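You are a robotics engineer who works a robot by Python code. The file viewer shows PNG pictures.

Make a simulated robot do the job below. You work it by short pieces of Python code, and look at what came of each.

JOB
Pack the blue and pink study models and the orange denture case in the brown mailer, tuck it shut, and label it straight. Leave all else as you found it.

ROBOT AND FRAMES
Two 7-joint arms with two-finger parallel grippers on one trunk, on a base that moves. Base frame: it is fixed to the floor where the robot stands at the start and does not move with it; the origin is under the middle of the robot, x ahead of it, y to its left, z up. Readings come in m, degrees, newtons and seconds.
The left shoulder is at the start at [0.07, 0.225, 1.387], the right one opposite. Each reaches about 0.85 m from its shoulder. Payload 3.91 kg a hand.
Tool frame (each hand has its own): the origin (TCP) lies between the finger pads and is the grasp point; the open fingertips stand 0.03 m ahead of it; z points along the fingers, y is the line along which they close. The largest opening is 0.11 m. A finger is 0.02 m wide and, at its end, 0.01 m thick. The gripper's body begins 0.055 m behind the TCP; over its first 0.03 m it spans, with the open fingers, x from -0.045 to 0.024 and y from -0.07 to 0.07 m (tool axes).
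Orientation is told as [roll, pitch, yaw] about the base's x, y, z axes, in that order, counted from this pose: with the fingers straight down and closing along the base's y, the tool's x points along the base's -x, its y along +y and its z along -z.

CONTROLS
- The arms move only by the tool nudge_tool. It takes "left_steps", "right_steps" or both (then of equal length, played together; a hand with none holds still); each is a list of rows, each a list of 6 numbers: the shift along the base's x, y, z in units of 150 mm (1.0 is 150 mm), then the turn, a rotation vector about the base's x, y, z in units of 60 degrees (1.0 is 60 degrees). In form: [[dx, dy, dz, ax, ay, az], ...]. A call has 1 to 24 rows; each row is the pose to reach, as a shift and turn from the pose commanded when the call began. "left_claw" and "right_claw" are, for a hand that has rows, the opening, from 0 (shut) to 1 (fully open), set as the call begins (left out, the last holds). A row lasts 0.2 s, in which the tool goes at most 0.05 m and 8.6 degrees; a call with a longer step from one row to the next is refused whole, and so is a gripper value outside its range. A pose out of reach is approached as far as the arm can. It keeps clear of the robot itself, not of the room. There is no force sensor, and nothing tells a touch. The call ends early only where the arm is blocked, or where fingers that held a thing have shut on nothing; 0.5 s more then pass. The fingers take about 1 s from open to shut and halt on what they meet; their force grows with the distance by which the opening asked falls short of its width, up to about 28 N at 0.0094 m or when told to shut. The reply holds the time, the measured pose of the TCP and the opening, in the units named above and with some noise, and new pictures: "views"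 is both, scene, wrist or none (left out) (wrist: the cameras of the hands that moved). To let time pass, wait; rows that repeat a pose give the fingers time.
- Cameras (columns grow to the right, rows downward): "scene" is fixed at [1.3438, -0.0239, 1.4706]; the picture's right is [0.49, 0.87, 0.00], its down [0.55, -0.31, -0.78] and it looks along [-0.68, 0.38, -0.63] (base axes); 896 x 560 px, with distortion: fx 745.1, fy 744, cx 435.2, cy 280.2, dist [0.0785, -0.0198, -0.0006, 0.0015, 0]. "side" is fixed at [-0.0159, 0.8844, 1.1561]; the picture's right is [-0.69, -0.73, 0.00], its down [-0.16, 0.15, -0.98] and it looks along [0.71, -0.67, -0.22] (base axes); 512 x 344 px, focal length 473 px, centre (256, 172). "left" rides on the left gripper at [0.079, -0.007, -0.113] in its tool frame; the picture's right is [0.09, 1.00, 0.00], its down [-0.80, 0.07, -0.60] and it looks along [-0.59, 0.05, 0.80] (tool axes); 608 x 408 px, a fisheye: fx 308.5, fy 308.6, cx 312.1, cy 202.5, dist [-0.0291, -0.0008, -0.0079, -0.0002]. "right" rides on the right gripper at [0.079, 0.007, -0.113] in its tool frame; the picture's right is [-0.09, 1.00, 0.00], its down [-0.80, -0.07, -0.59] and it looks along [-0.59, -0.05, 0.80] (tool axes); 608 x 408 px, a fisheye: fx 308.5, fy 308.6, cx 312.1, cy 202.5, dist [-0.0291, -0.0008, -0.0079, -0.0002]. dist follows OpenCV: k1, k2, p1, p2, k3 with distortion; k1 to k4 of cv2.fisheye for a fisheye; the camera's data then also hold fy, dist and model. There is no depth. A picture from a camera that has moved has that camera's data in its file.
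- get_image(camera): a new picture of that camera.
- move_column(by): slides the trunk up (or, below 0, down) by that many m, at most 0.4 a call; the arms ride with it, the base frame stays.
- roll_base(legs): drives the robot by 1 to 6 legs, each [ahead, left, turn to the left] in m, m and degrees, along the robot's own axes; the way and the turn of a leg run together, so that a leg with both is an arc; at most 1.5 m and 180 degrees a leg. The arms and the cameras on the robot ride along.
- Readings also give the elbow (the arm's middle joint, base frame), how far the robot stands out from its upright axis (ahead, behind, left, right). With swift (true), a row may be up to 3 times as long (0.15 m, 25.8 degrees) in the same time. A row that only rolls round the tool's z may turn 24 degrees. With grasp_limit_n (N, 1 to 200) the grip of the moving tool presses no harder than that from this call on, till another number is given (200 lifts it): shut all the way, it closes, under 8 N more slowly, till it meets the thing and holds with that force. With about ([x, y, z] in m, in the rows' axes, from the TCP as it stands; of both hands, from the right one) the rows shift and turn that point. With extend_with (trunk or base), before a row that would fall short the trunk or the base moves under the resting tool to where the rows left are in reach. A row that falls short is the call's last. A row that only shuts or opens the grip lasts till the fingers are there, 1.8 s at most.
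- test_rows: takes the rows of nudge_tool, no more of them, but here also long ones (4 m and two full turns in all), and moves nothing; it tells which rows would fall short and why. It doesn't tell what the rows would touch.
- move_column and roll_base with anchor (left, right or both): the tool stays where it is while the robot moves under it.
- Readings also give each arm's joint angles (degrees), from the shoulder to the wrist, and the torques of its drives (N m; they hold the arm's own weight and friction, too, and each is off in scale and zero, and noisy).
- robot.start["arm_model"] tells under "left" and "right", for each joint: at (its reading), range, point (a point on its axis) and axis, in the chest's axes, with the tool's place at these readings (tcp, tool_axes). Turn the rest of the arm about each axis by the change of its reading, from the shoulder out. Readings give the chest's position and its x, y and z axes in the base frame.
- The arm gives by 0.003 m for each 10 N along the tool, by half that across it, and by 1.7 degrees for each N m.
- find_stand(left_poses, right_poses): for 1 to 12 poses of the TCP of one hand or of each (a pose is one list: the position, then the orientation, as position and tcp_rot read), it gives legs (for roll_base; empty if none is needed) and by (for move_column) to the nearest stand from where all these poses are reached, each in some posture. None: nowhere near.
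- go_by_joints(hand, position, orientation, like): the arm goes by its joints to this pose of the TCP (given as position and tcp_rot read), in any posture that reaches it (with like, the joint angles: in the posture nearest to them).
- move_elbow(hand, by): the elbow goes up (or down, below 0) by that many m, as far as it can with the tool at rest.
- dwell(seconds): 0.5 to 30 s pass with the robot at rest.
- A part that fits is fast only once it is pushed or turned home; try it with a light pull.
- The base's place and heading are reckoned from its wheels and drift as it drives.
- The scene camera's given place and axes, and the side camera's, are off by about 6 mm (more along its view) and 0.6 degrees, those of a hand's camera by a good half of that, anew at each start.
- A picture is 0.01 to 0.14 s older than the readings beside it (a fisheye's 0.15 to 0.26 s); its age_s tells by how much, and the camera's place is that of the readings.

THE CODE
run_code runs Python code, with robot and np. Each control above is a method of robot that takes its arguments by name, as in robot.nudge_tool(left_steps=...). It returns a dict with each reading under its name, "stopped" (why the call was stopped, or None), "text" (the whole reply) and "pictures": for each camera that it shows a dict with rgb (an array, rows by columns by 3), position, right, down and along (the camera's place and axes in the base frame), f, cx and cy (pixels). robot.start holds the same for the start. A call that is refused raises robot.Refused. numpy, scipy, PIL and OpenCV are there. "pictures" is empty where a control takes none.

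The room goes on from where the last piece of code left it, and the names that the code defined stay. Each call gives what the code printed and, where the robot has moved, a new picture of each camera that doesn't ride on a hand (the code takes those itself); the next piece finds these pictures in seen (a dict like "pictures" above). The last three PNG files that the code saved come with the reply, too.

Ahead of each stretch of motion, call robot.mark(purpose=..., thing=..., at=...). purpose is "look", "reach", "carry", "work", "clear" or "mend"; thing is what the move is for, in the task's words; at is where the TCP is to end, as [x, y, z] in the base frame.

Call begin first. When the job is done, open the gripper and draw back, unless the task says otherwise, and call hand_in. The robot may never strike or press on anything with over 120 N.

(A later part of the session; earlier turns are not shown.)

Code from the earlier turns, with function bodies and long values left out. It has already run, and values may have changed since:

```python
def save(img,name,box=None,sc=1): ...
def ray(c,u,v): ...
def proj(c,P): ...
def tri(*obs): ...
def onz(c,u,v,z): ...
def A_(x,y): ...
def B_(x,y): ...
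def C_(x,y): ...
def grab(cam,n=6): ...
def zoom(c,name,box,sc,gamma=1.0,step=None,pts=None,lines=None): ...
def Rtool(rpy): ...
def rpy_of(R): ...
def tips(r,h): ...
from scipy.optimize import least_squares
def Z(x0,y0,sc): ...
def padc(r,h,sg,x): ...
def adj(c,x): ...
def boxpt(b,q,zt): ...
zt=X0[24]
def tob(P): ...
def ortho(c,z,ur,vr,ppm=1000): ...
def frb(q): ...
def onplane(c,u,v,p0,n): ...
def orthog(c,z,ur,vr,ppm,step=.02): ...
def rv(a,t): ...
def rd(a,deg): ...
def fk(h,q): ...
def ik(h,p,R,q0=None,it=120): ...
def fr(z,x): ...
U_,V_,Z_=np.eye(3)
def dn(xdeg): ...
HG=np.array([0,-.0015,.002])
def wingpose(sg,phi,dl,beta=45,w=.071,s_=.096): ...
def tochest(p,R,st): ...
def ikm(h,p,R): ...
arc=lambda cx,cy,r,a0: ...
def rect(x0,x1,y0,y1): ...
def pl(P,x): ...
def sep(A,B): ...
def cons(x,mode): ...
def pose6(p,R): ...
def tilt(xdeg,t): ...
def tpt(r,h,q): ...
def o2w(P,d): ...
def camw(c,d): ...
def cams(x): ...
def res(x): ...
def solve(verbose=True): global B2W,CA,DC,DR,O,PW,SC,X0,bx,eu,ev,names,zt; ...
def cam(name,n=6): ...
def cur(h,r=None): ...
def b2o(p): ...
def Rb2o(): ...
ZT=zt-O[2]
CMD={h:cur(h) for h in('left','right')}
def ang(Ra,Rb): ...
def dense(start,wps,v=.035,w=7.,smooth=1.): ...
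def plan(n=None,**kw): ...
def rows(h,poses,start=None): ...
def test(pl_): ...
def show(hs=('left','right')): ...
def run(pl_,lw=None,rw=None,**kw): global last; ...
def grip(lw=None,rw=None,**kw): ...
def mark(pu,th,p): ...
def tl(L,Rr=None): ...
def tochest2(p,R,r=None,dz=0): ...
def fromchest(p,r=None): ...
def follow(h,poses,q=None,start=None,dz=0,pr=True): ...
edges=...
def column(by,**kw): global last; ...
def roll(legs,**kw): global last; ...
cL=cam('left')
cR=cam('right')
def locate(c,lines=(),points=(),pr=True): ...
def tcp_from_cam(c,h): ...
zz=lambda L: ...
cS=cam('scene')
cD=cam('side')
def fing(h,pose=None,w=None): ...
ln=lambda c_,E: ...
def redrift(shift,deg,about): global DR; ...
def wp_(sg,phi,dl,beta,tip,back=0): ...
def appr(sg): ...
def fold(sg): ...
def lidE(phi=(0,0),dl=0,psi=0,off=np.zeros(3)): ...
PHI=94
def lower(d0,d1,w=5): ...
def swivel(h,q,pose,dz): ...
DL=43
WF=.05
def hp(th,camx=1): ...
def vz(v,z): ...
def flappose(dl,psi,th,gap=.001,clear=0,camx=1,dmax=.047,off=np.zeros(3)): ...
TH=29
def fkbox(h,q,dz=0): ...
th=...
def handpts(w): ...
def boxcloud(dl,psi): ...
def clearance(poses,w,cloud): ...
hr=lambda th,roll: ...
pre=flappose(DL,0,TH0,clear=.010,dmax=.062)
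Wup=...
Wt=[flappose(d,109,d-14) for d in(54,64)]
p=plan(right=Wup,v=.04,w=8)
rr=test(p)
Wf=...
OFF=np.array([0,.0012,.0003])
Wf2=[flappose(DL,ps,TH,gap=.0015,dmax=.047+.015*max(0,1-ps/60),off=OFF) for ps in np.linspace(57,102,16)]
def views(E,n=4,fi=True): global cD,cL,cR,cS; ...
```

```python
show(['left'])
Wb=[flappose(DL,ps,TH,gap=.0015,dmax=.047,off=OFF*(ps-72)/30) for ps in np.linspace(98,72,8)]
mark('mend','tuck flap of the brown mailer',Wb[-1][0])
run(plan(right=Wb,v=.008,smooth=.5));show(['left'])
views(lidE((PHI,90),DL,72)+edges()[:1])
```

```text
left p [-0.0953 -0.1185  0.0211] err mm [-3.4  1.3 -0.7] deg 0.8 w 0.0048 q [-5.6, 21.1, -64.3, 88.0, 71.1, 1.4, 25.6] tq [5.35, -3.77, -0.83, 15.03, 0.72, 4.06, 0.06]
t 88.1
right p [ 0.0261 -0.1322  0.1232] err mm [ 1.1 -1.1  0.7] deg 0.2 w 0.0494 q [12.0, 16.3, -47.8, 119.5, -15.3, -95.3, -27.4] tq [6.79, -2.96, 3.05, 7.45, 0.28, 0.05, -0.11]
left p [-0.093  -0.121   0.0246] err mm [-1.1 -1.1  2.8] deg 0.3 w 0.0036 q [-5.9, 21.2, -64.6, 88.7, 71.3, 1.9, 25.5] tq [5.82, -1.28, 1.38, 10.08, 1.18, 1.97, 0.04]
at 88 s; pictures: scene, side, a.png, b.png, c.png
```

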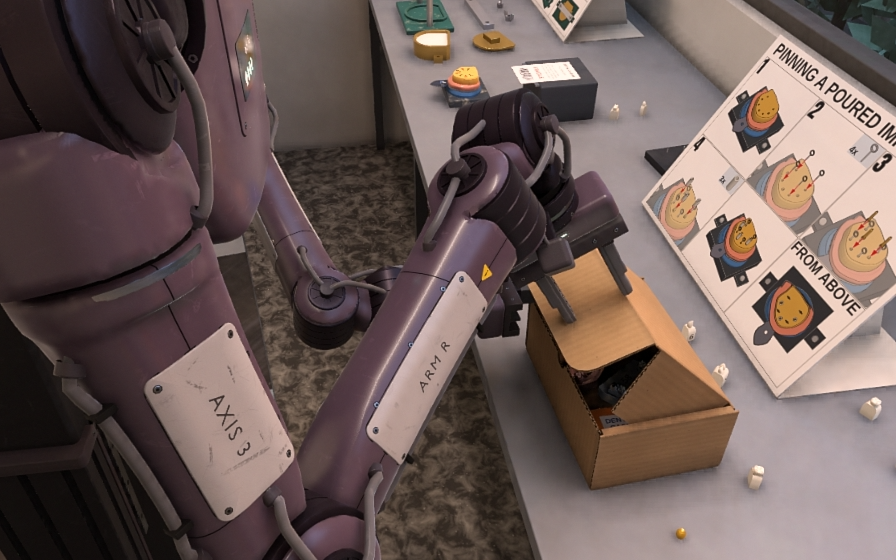

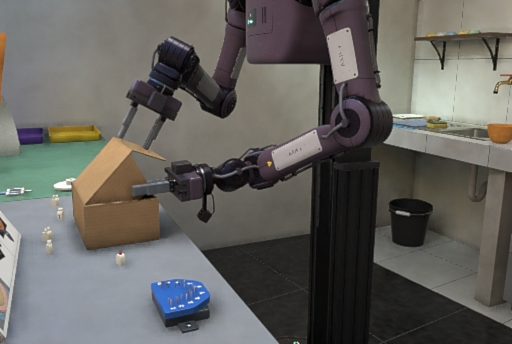

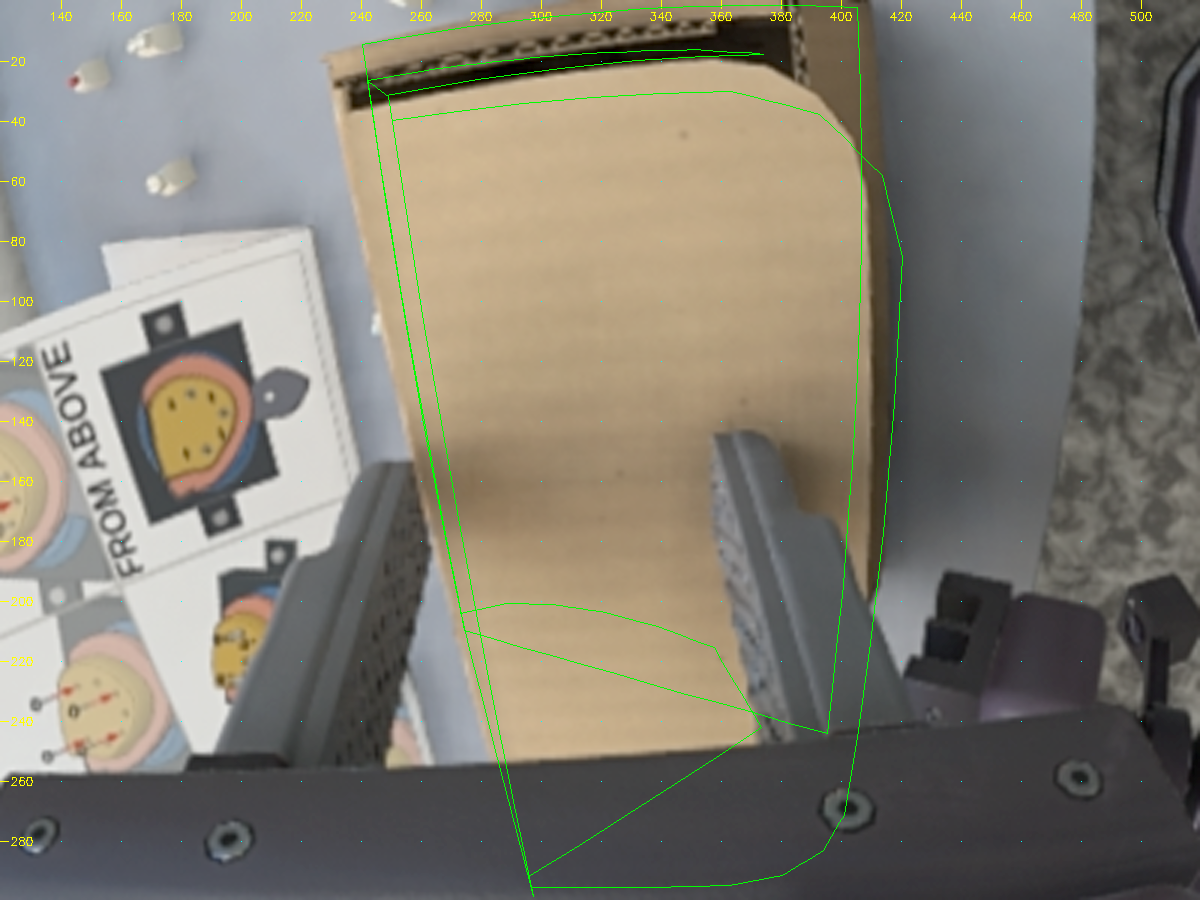

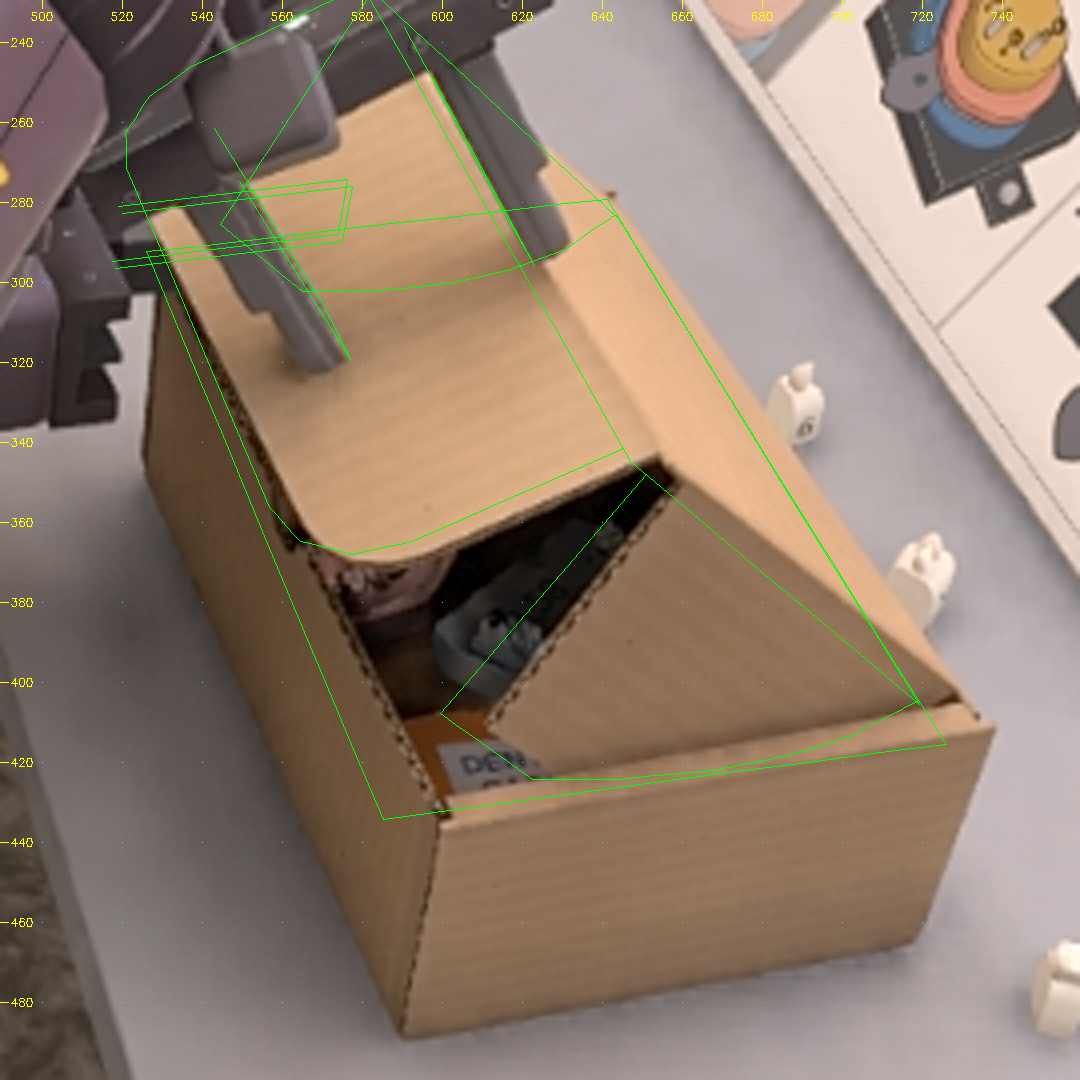

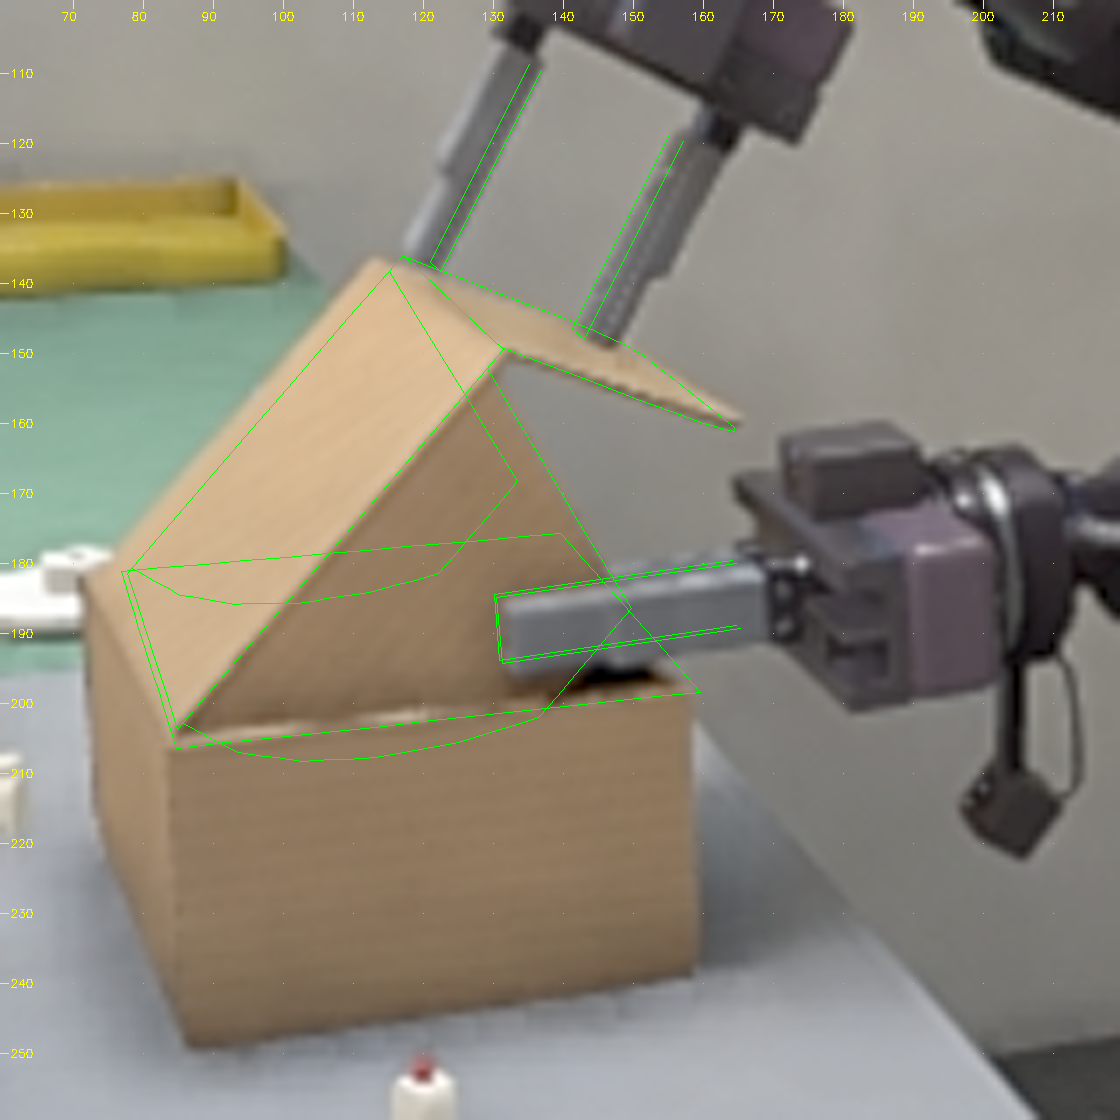

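```python
sb=Z(490,230,4);sc_=Z(60,100,7);ra_=Z(120,0,3)
def bp(x,P): return np.array(P,float)@rd(Z_,x[2]).T+[x[0],x[1],0]
HB=-ZT
def fitbox(obs,x0=(0,0,0)):
    f=lambda x:np.concatenate([proj(c_,frb(bp(x,P)))-uv for c_,P,uv in obs])
    o=least_squares(f,np.array(x0,float),x_scale=[.001,.001,.3]);print('box',o.x,np.round(o.fun,1));return o.x
a_,b_=.1086,-.1441
BX=fitbox([(cS,(a_,b_,0),sb(441,829)),(cS,(a_,b_,ZT),sb(403,1039)),(cS,(a_,0,ZT),sb(914,942)),(cS,(a_,0,0),sb(997,726)),(cS,(-a_,b_,ZT),sb(144,472)),
(cD,(-a_,0,ZT),sc_(188,1049)),(cD,(-a_,b_,ZT),sc_(695,973)),(cD,(-a_,b_,0),sc_(689,684)),(cD,(a_,0,ZT),sc_(95,832)),(cD,(a_,0,0),sc_(79,578)),(cD,(-a_,0,0),sc_(166,741))])
def model(x,dl,psi,phi=(90,90)): return [bp(x,e) for e in lidE(phi,dl,psi)+edges()[:2]]
E=model(BX,44,71);Fg=fing('right',cur('right'))
zoom(cS,'a.png',(540,270,680,390),9,.7,lines=ln(cS,E+Fg));zoom(cD,'b.png',(100,115,180,205),12,.7,lines=ln(cD,E+Fg));zoom(cR,'c.png',(200,0,440,270),4,.7,lines=ln(cR,E+Fg))
for uv in[(689,340),(719,386),(754,488)]: print('tooth',tob(onz(cS,*uv,zt)))
```

```text
box [-0.0026  0.0086  2.9268] [ 1.2 -0.7 -0.3  0.6 -0.1  0.6 -0.6  0.6 -0.9 -0.7 -0.   0.4  0.3 -0.3 -0.5  0.6  0.2 -0.4 -0.5 -0.2 -0.2  1.5]
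tooth [-0.0807  0.0674 -0.0871]
tooth [-0.0009  0.0682 -0.0871]
tooth [ 0.1376  0.0374 -0.0871]
at 88 s; pictures: a.png, b.png, c.png
```

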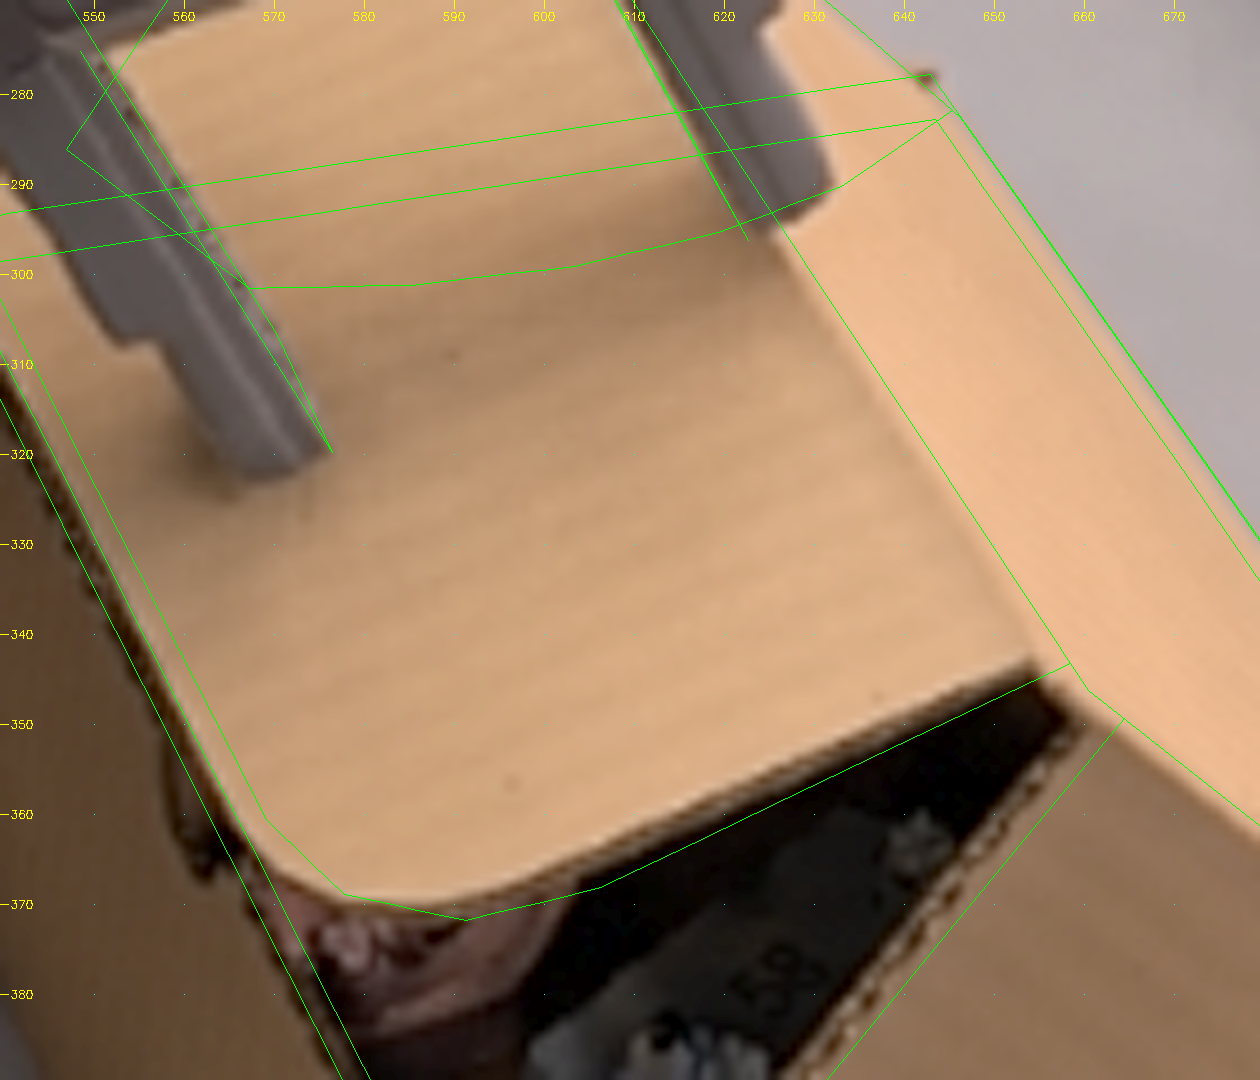

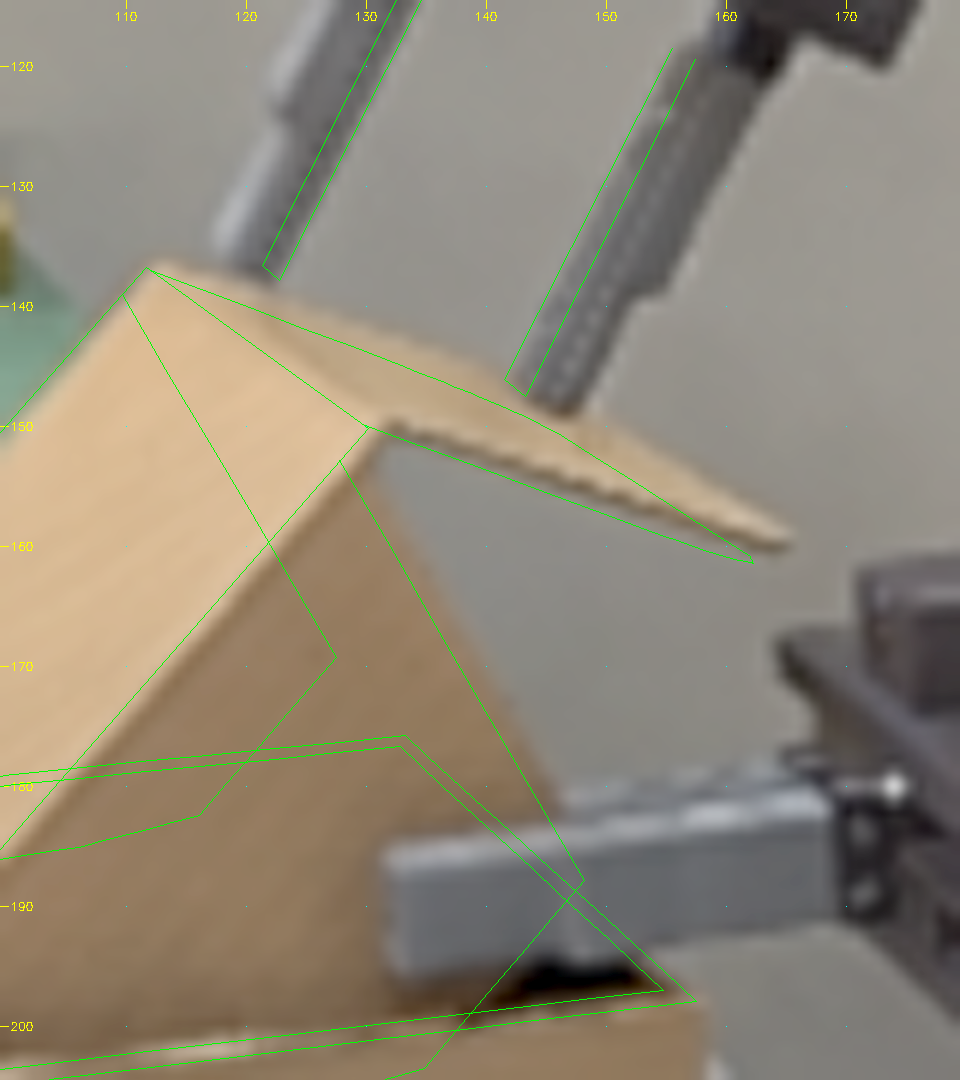

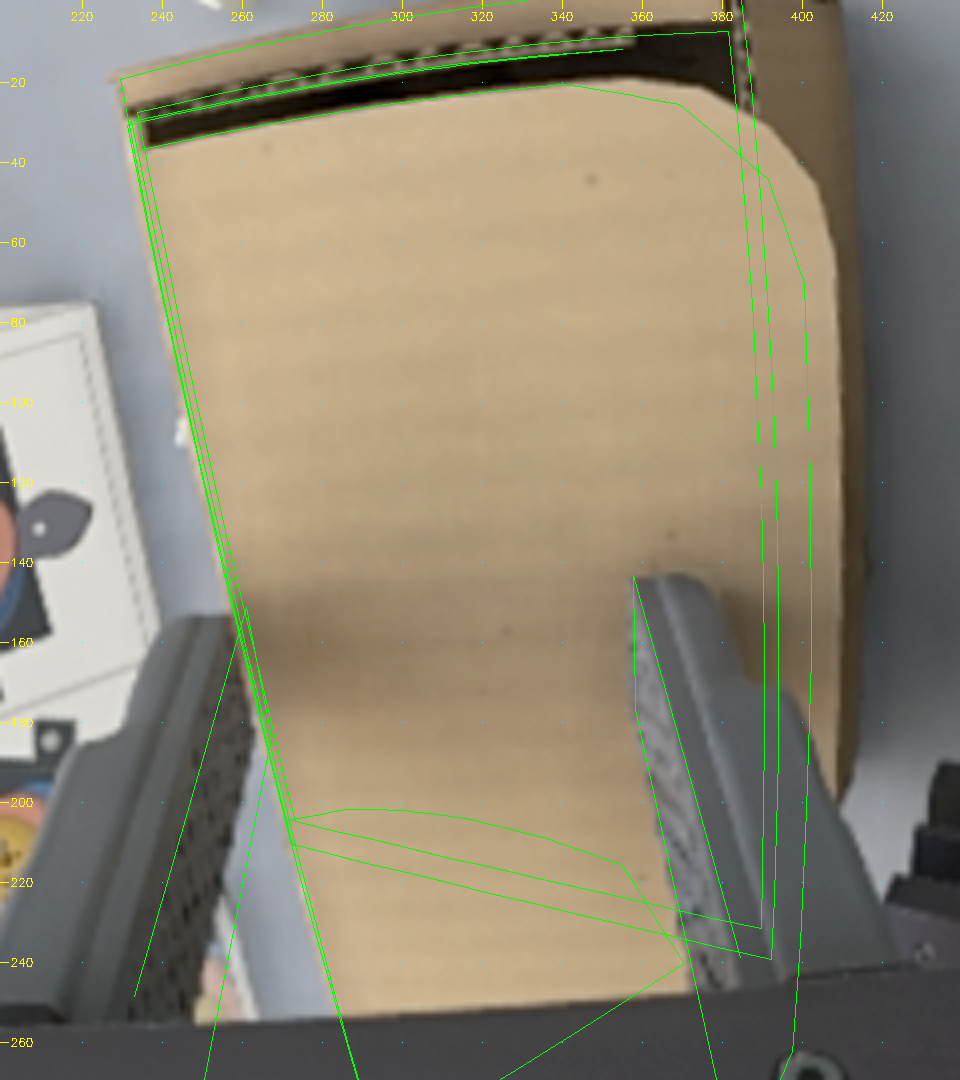

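```python
CMD['right']=(CMD['right'][0]+[.0008,-.0006,.0004],CMD['right'][1])
WF=.062
def strad(C,dl,psi,th,d,yaw=0):
    a=np.radians(dl+psi);t=np.radians(th);f=vz(-np.sin(a),np.cos(a));n=vz(np.cos(a),np.sin(a));e=vz(np.cos(t),np.sin(t));zt_=vz(np.sin(t),-np.cos(t))
    Q=rd(Z_,yaw)
    return np.array(C)+Q@(d*f+(.0014+max(0,.009*n@e))*n+WF/2*e-.03*zt_),Q@hp(th)
Cc=np.array([.0255,-.0897,.1012])
tgt=strad(Cc,44.5,79,29,.0557);print(tgt[0],CMD['right'][0],strad(Cc,44.5,67,29,.0557)[0])
mark('mend','tuck flap of the brown mailer',tgt[0])
grip(rw=WF)
run(plan(right=[strad(Cc,44.5,72,29,.0557),tgt],v=.006,smooth=.4));show(['left'])
def close_views(dl,psi,n=4):
    global cR,cS,cD
    cR=cam('right',n);cS=cam('scene',n);cD=cam('side',n);E=model(BX,dl,psi);Fg=fing('right')
    zoom(cS,'a.png',(510,250,750,500),5,.7,lines=ln(cS,E[2:]+Fg));zoom(cD,'b.png',(60,115,180,255),8,.7,lines=ln(cD,E[2:]+Fg));zoom(cR,'c.png',(180,0,460,270),4,.7,lines=ln(cR,E[3:]))
close_views(44.5,79)
```

```text
[ 0.0255 -0.1244  0.1129] [ 0.0258 -0.1317  0.1229] [ 0.0255 -0.1299  0.1244]
t 89.1
right p [ 0.0261 -0.1323  0.1233] err mm [ 0.3 -0.6  0.4] deg 0.1 w 0.0623 q [11.9, 16.2, -47.6, 119.6, -15.3, -95.3, -27.5] tq [6.8, -1.69, 3.29, 7.56, 0.3, -0.06, -0.15]
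t 90.1
right p [ 0.0243 -0.124   0.1129] err mm [-1.2  0.3 -0. ] deg 0.2 w 0.0623 q [12.6, 16.2, -47.8, 117.3, -15.4, -93.5, -27.3] tq [8.34, -3.18, 3.57, 7.23, 0.32, 0.29, -0.1]
left p [-0.0931 -0.1207  0.0227] err mm [-1.2 -0.9  0.9] deg 0.3 w 0.0032 q [-5.8, 21.2, -64.5, 88.6, 71.3, 1.9, 25.5] tq [5.08, -1.52, 0.77, 10.9, 0.88, 1.91, 0.01]
at 90 s; pictures: scene, side, a.png, b.png, c.png
```

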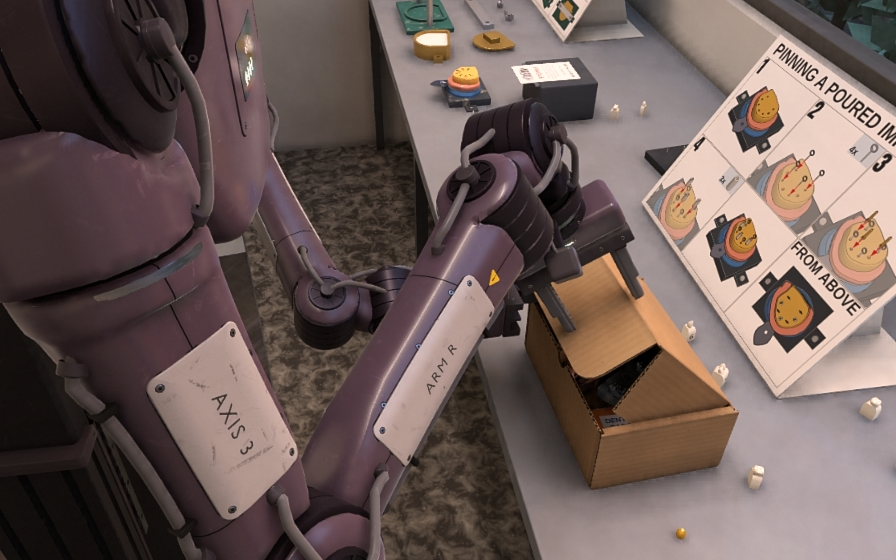

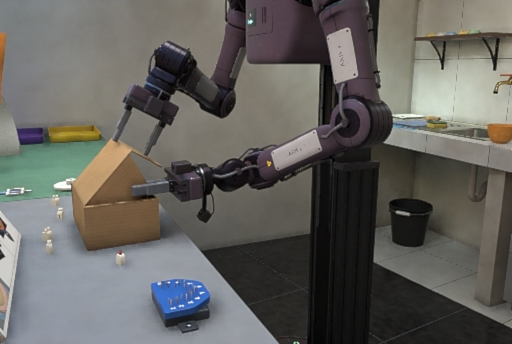

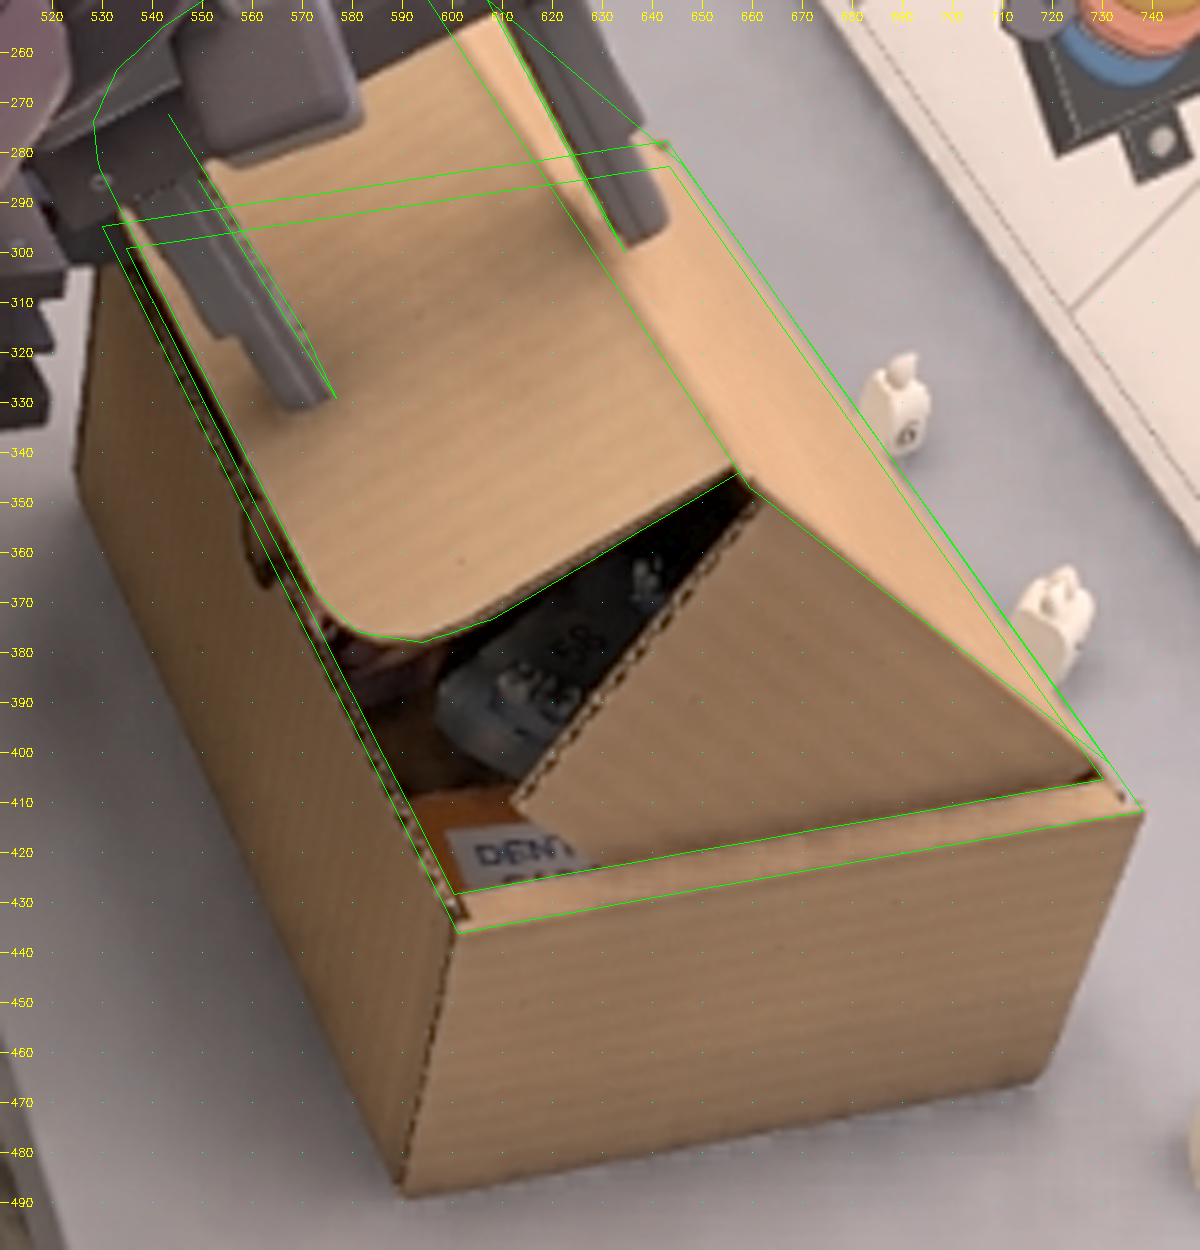

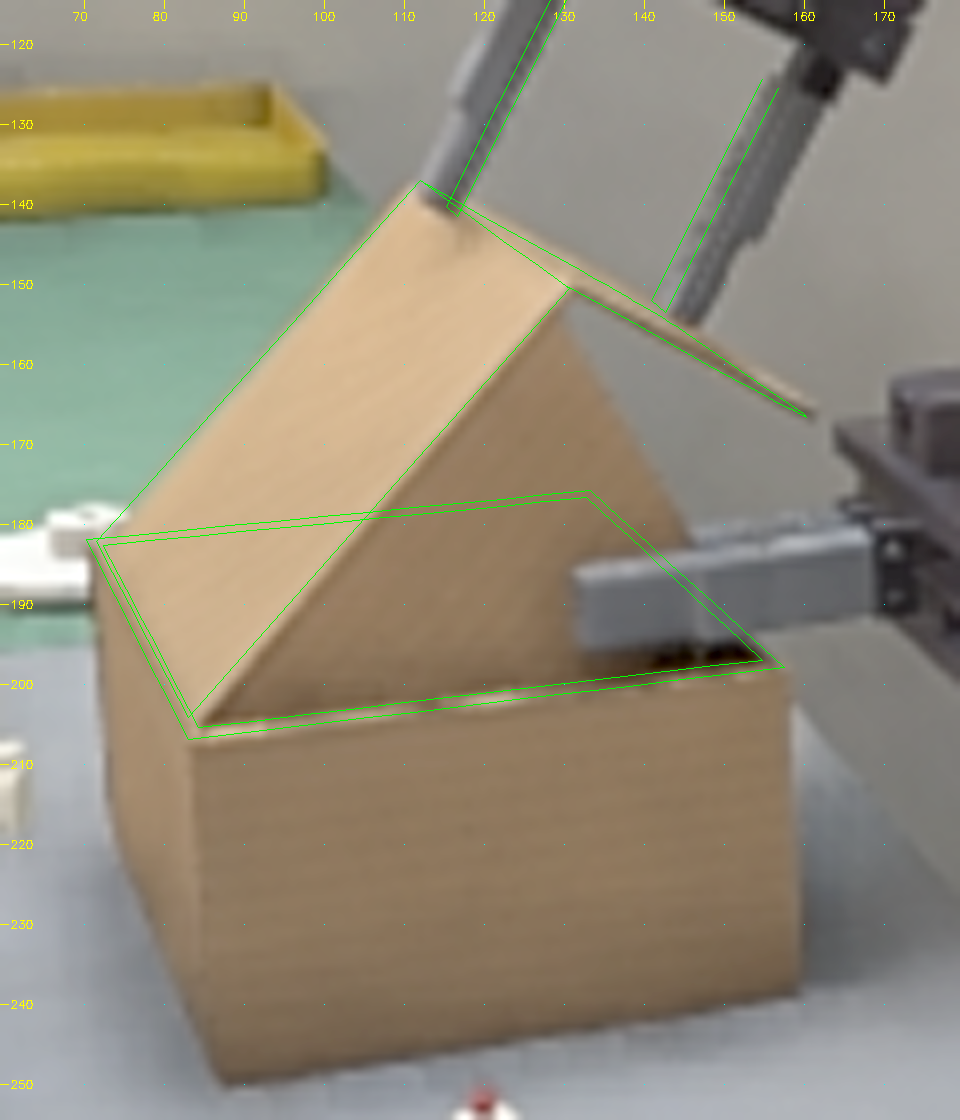

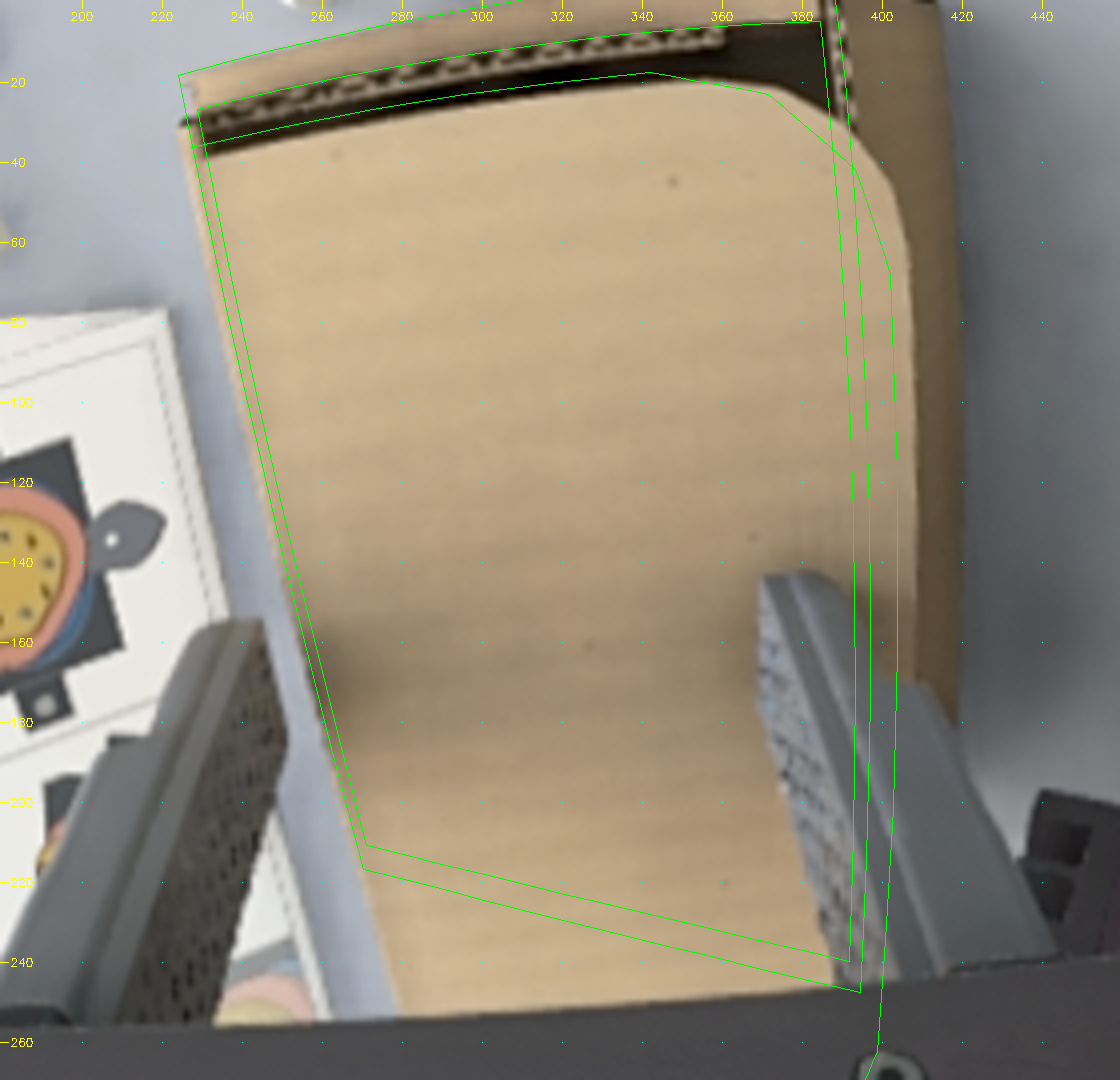

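```python
def crease(dl,u=.0235): return bp(BX,HG+[u,0,0]+.137*vz(-np.sin(np.radians(dl)),np.cos(np.radians(dl))))
Cc=crease(44.5);print(Cc)
W=[strad(Cc,44.5,ps,t_,.0568,y_) for ps,t_,y_ in((80,29,.7),(84,28.7,1.5),(88,28.3,2.3),(92,27.5,2.9),(97,26.2,2.9))]
mark('work','tuck flap of the brown mailer',W[-1][0])
run(plan(right=W,v=.007,smooth=.4));show(['left'])
close_views(44.5,97)
```

```text
[ 0.0259 -0.0876  0.0997]
t 91.4
right p [ 0.0257 -0.1088  0.098 ] err mm [-1.3  0.6  1.3] deg 0.4 w 0.0623 q [10.0, 11.9, -42.0, 112.9, -17.8, -91.3, -34.5] tq [8.32, -3.03, 2.71, 7.26, 0.23, 0.18, -0.11]
left p [-0.0929 -0.1211  0.0227] err mm [-1.  -1.2  0.9] deg 0.2 w 0.0035 q [-5.8, 21.2, -64.6, 88.5, 71.3, 2.0, 25.5] tq [5.15, -0.87, 1.16, 10.91, 1.06, 1.95, 0.02]
at 91 s; pictures: scene, side, a.png, b.png, c.png
```

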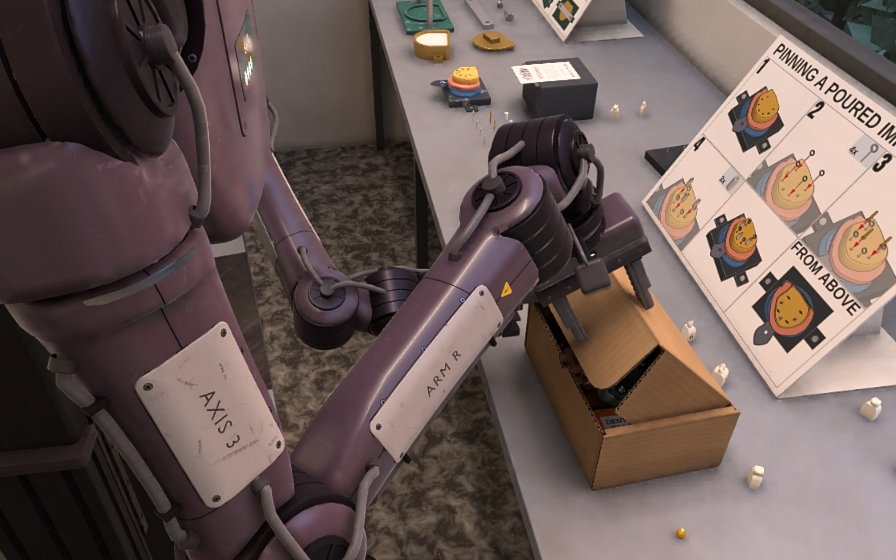

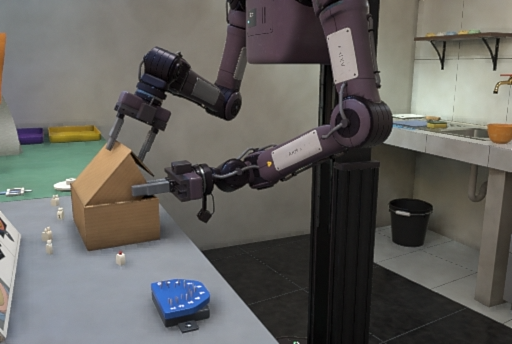

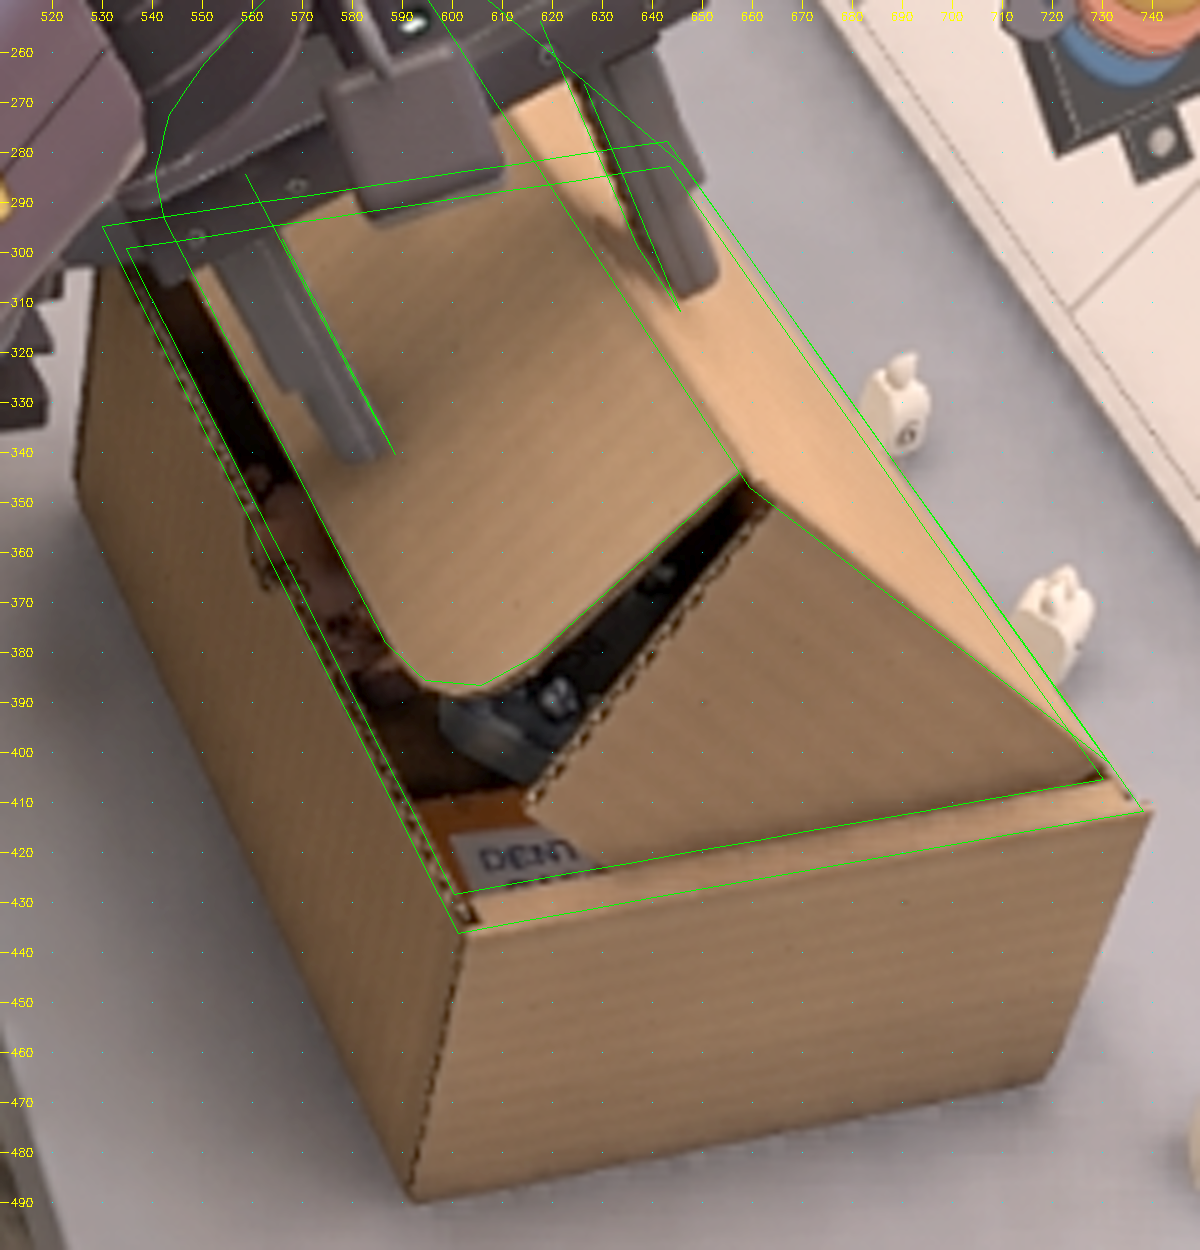

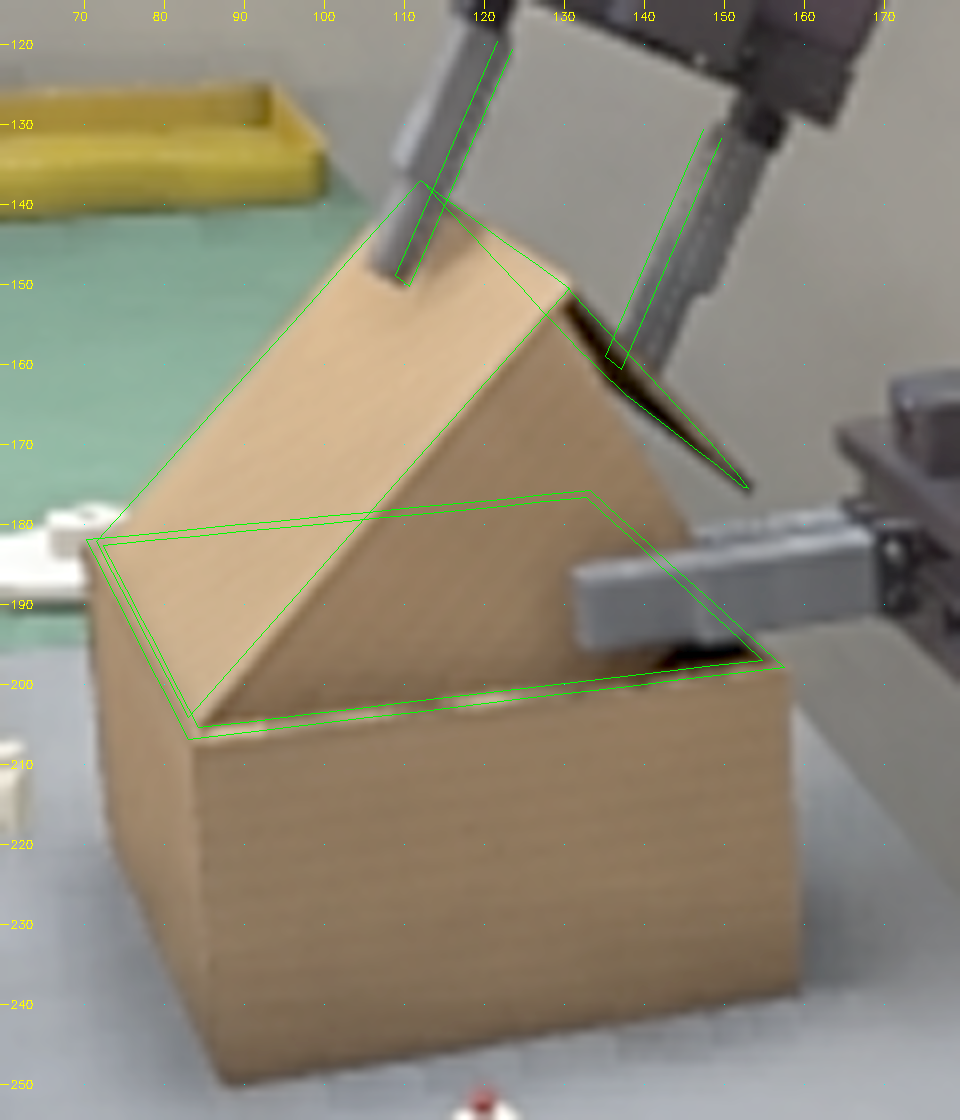

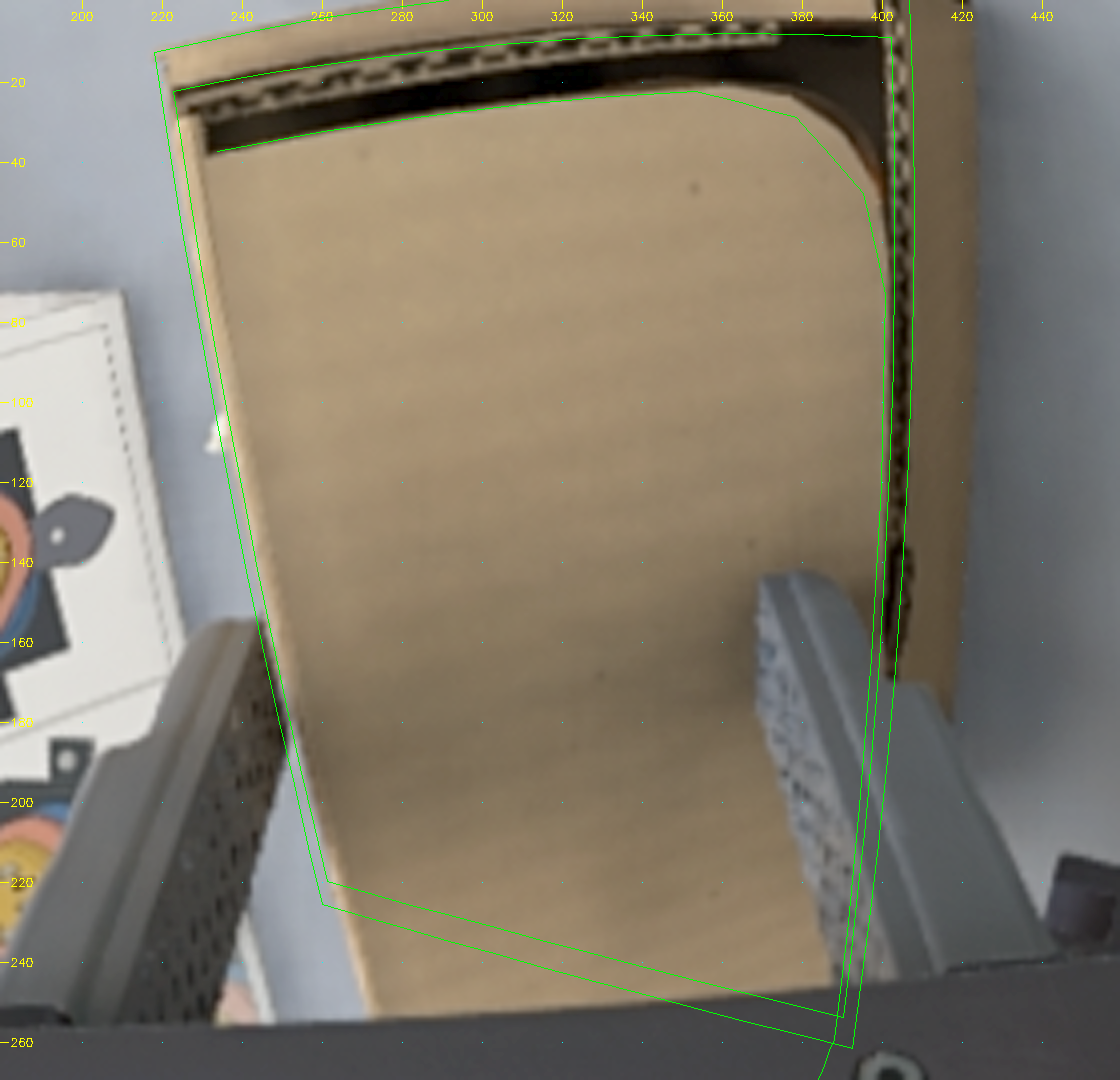

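```python
p0,R0l=CMD['left'];pl_out=p0-.078*R0l[:,2];pl_out[2]=p0[2]-.002
Wl=[(p0-.05*R0l[:,2]*[1,1,0]-[0,0,.002],R0l),(pl_out+[-.02,0,0],R0l)]
p=plan(left=Wl,v=.025);rr=test(p)
if 'every row' in rr['text']:
    mark('clear','left side flap of the brown mailer',Wl[-1][0])
    grip(lw=.014);run(p);show(['right'])
    close_views(44.5,97)
```

```text
{'left': 6} every row is in reach
t 92.9
left p [-0.093  -0.1207  0.0229] err mm [-1.1 -0.8  1.1] deg 0.3 w 0.0136 q [-5.8, 21.2, -64.5, 88.6, 71.2, 1.8, 25.5] tq [4.86, -1.15, 1.09, 9.05, 0.72, 1.21, -0.06]
t 94.6
left p [-0.1099 -0.1969  0.0213] err mm [-1.8  0.8  1.5] deg 0.3 w 0.0136 q [-21.7, 21.9, -57.9, 95.4, 69.6, 13.9, 22.1] tq [-0.47, -0.08, -0.09, 9.45, 0.77, 1.22, -0.09]
right p [ 0.0259 -0.109   0.0975] err mm [-1.1  0.5  0.8] deg 0.4 w 0.0628 q [10.1, 11.9, -42.0, 112.7, -17.7, -91.2, -34.5] tq [8.28, -3.16, 3.17, 7.89, 0.38, 0.22, -0.09]
at 95 s; pictures: scene, side, a.png, b.png, c.png
```

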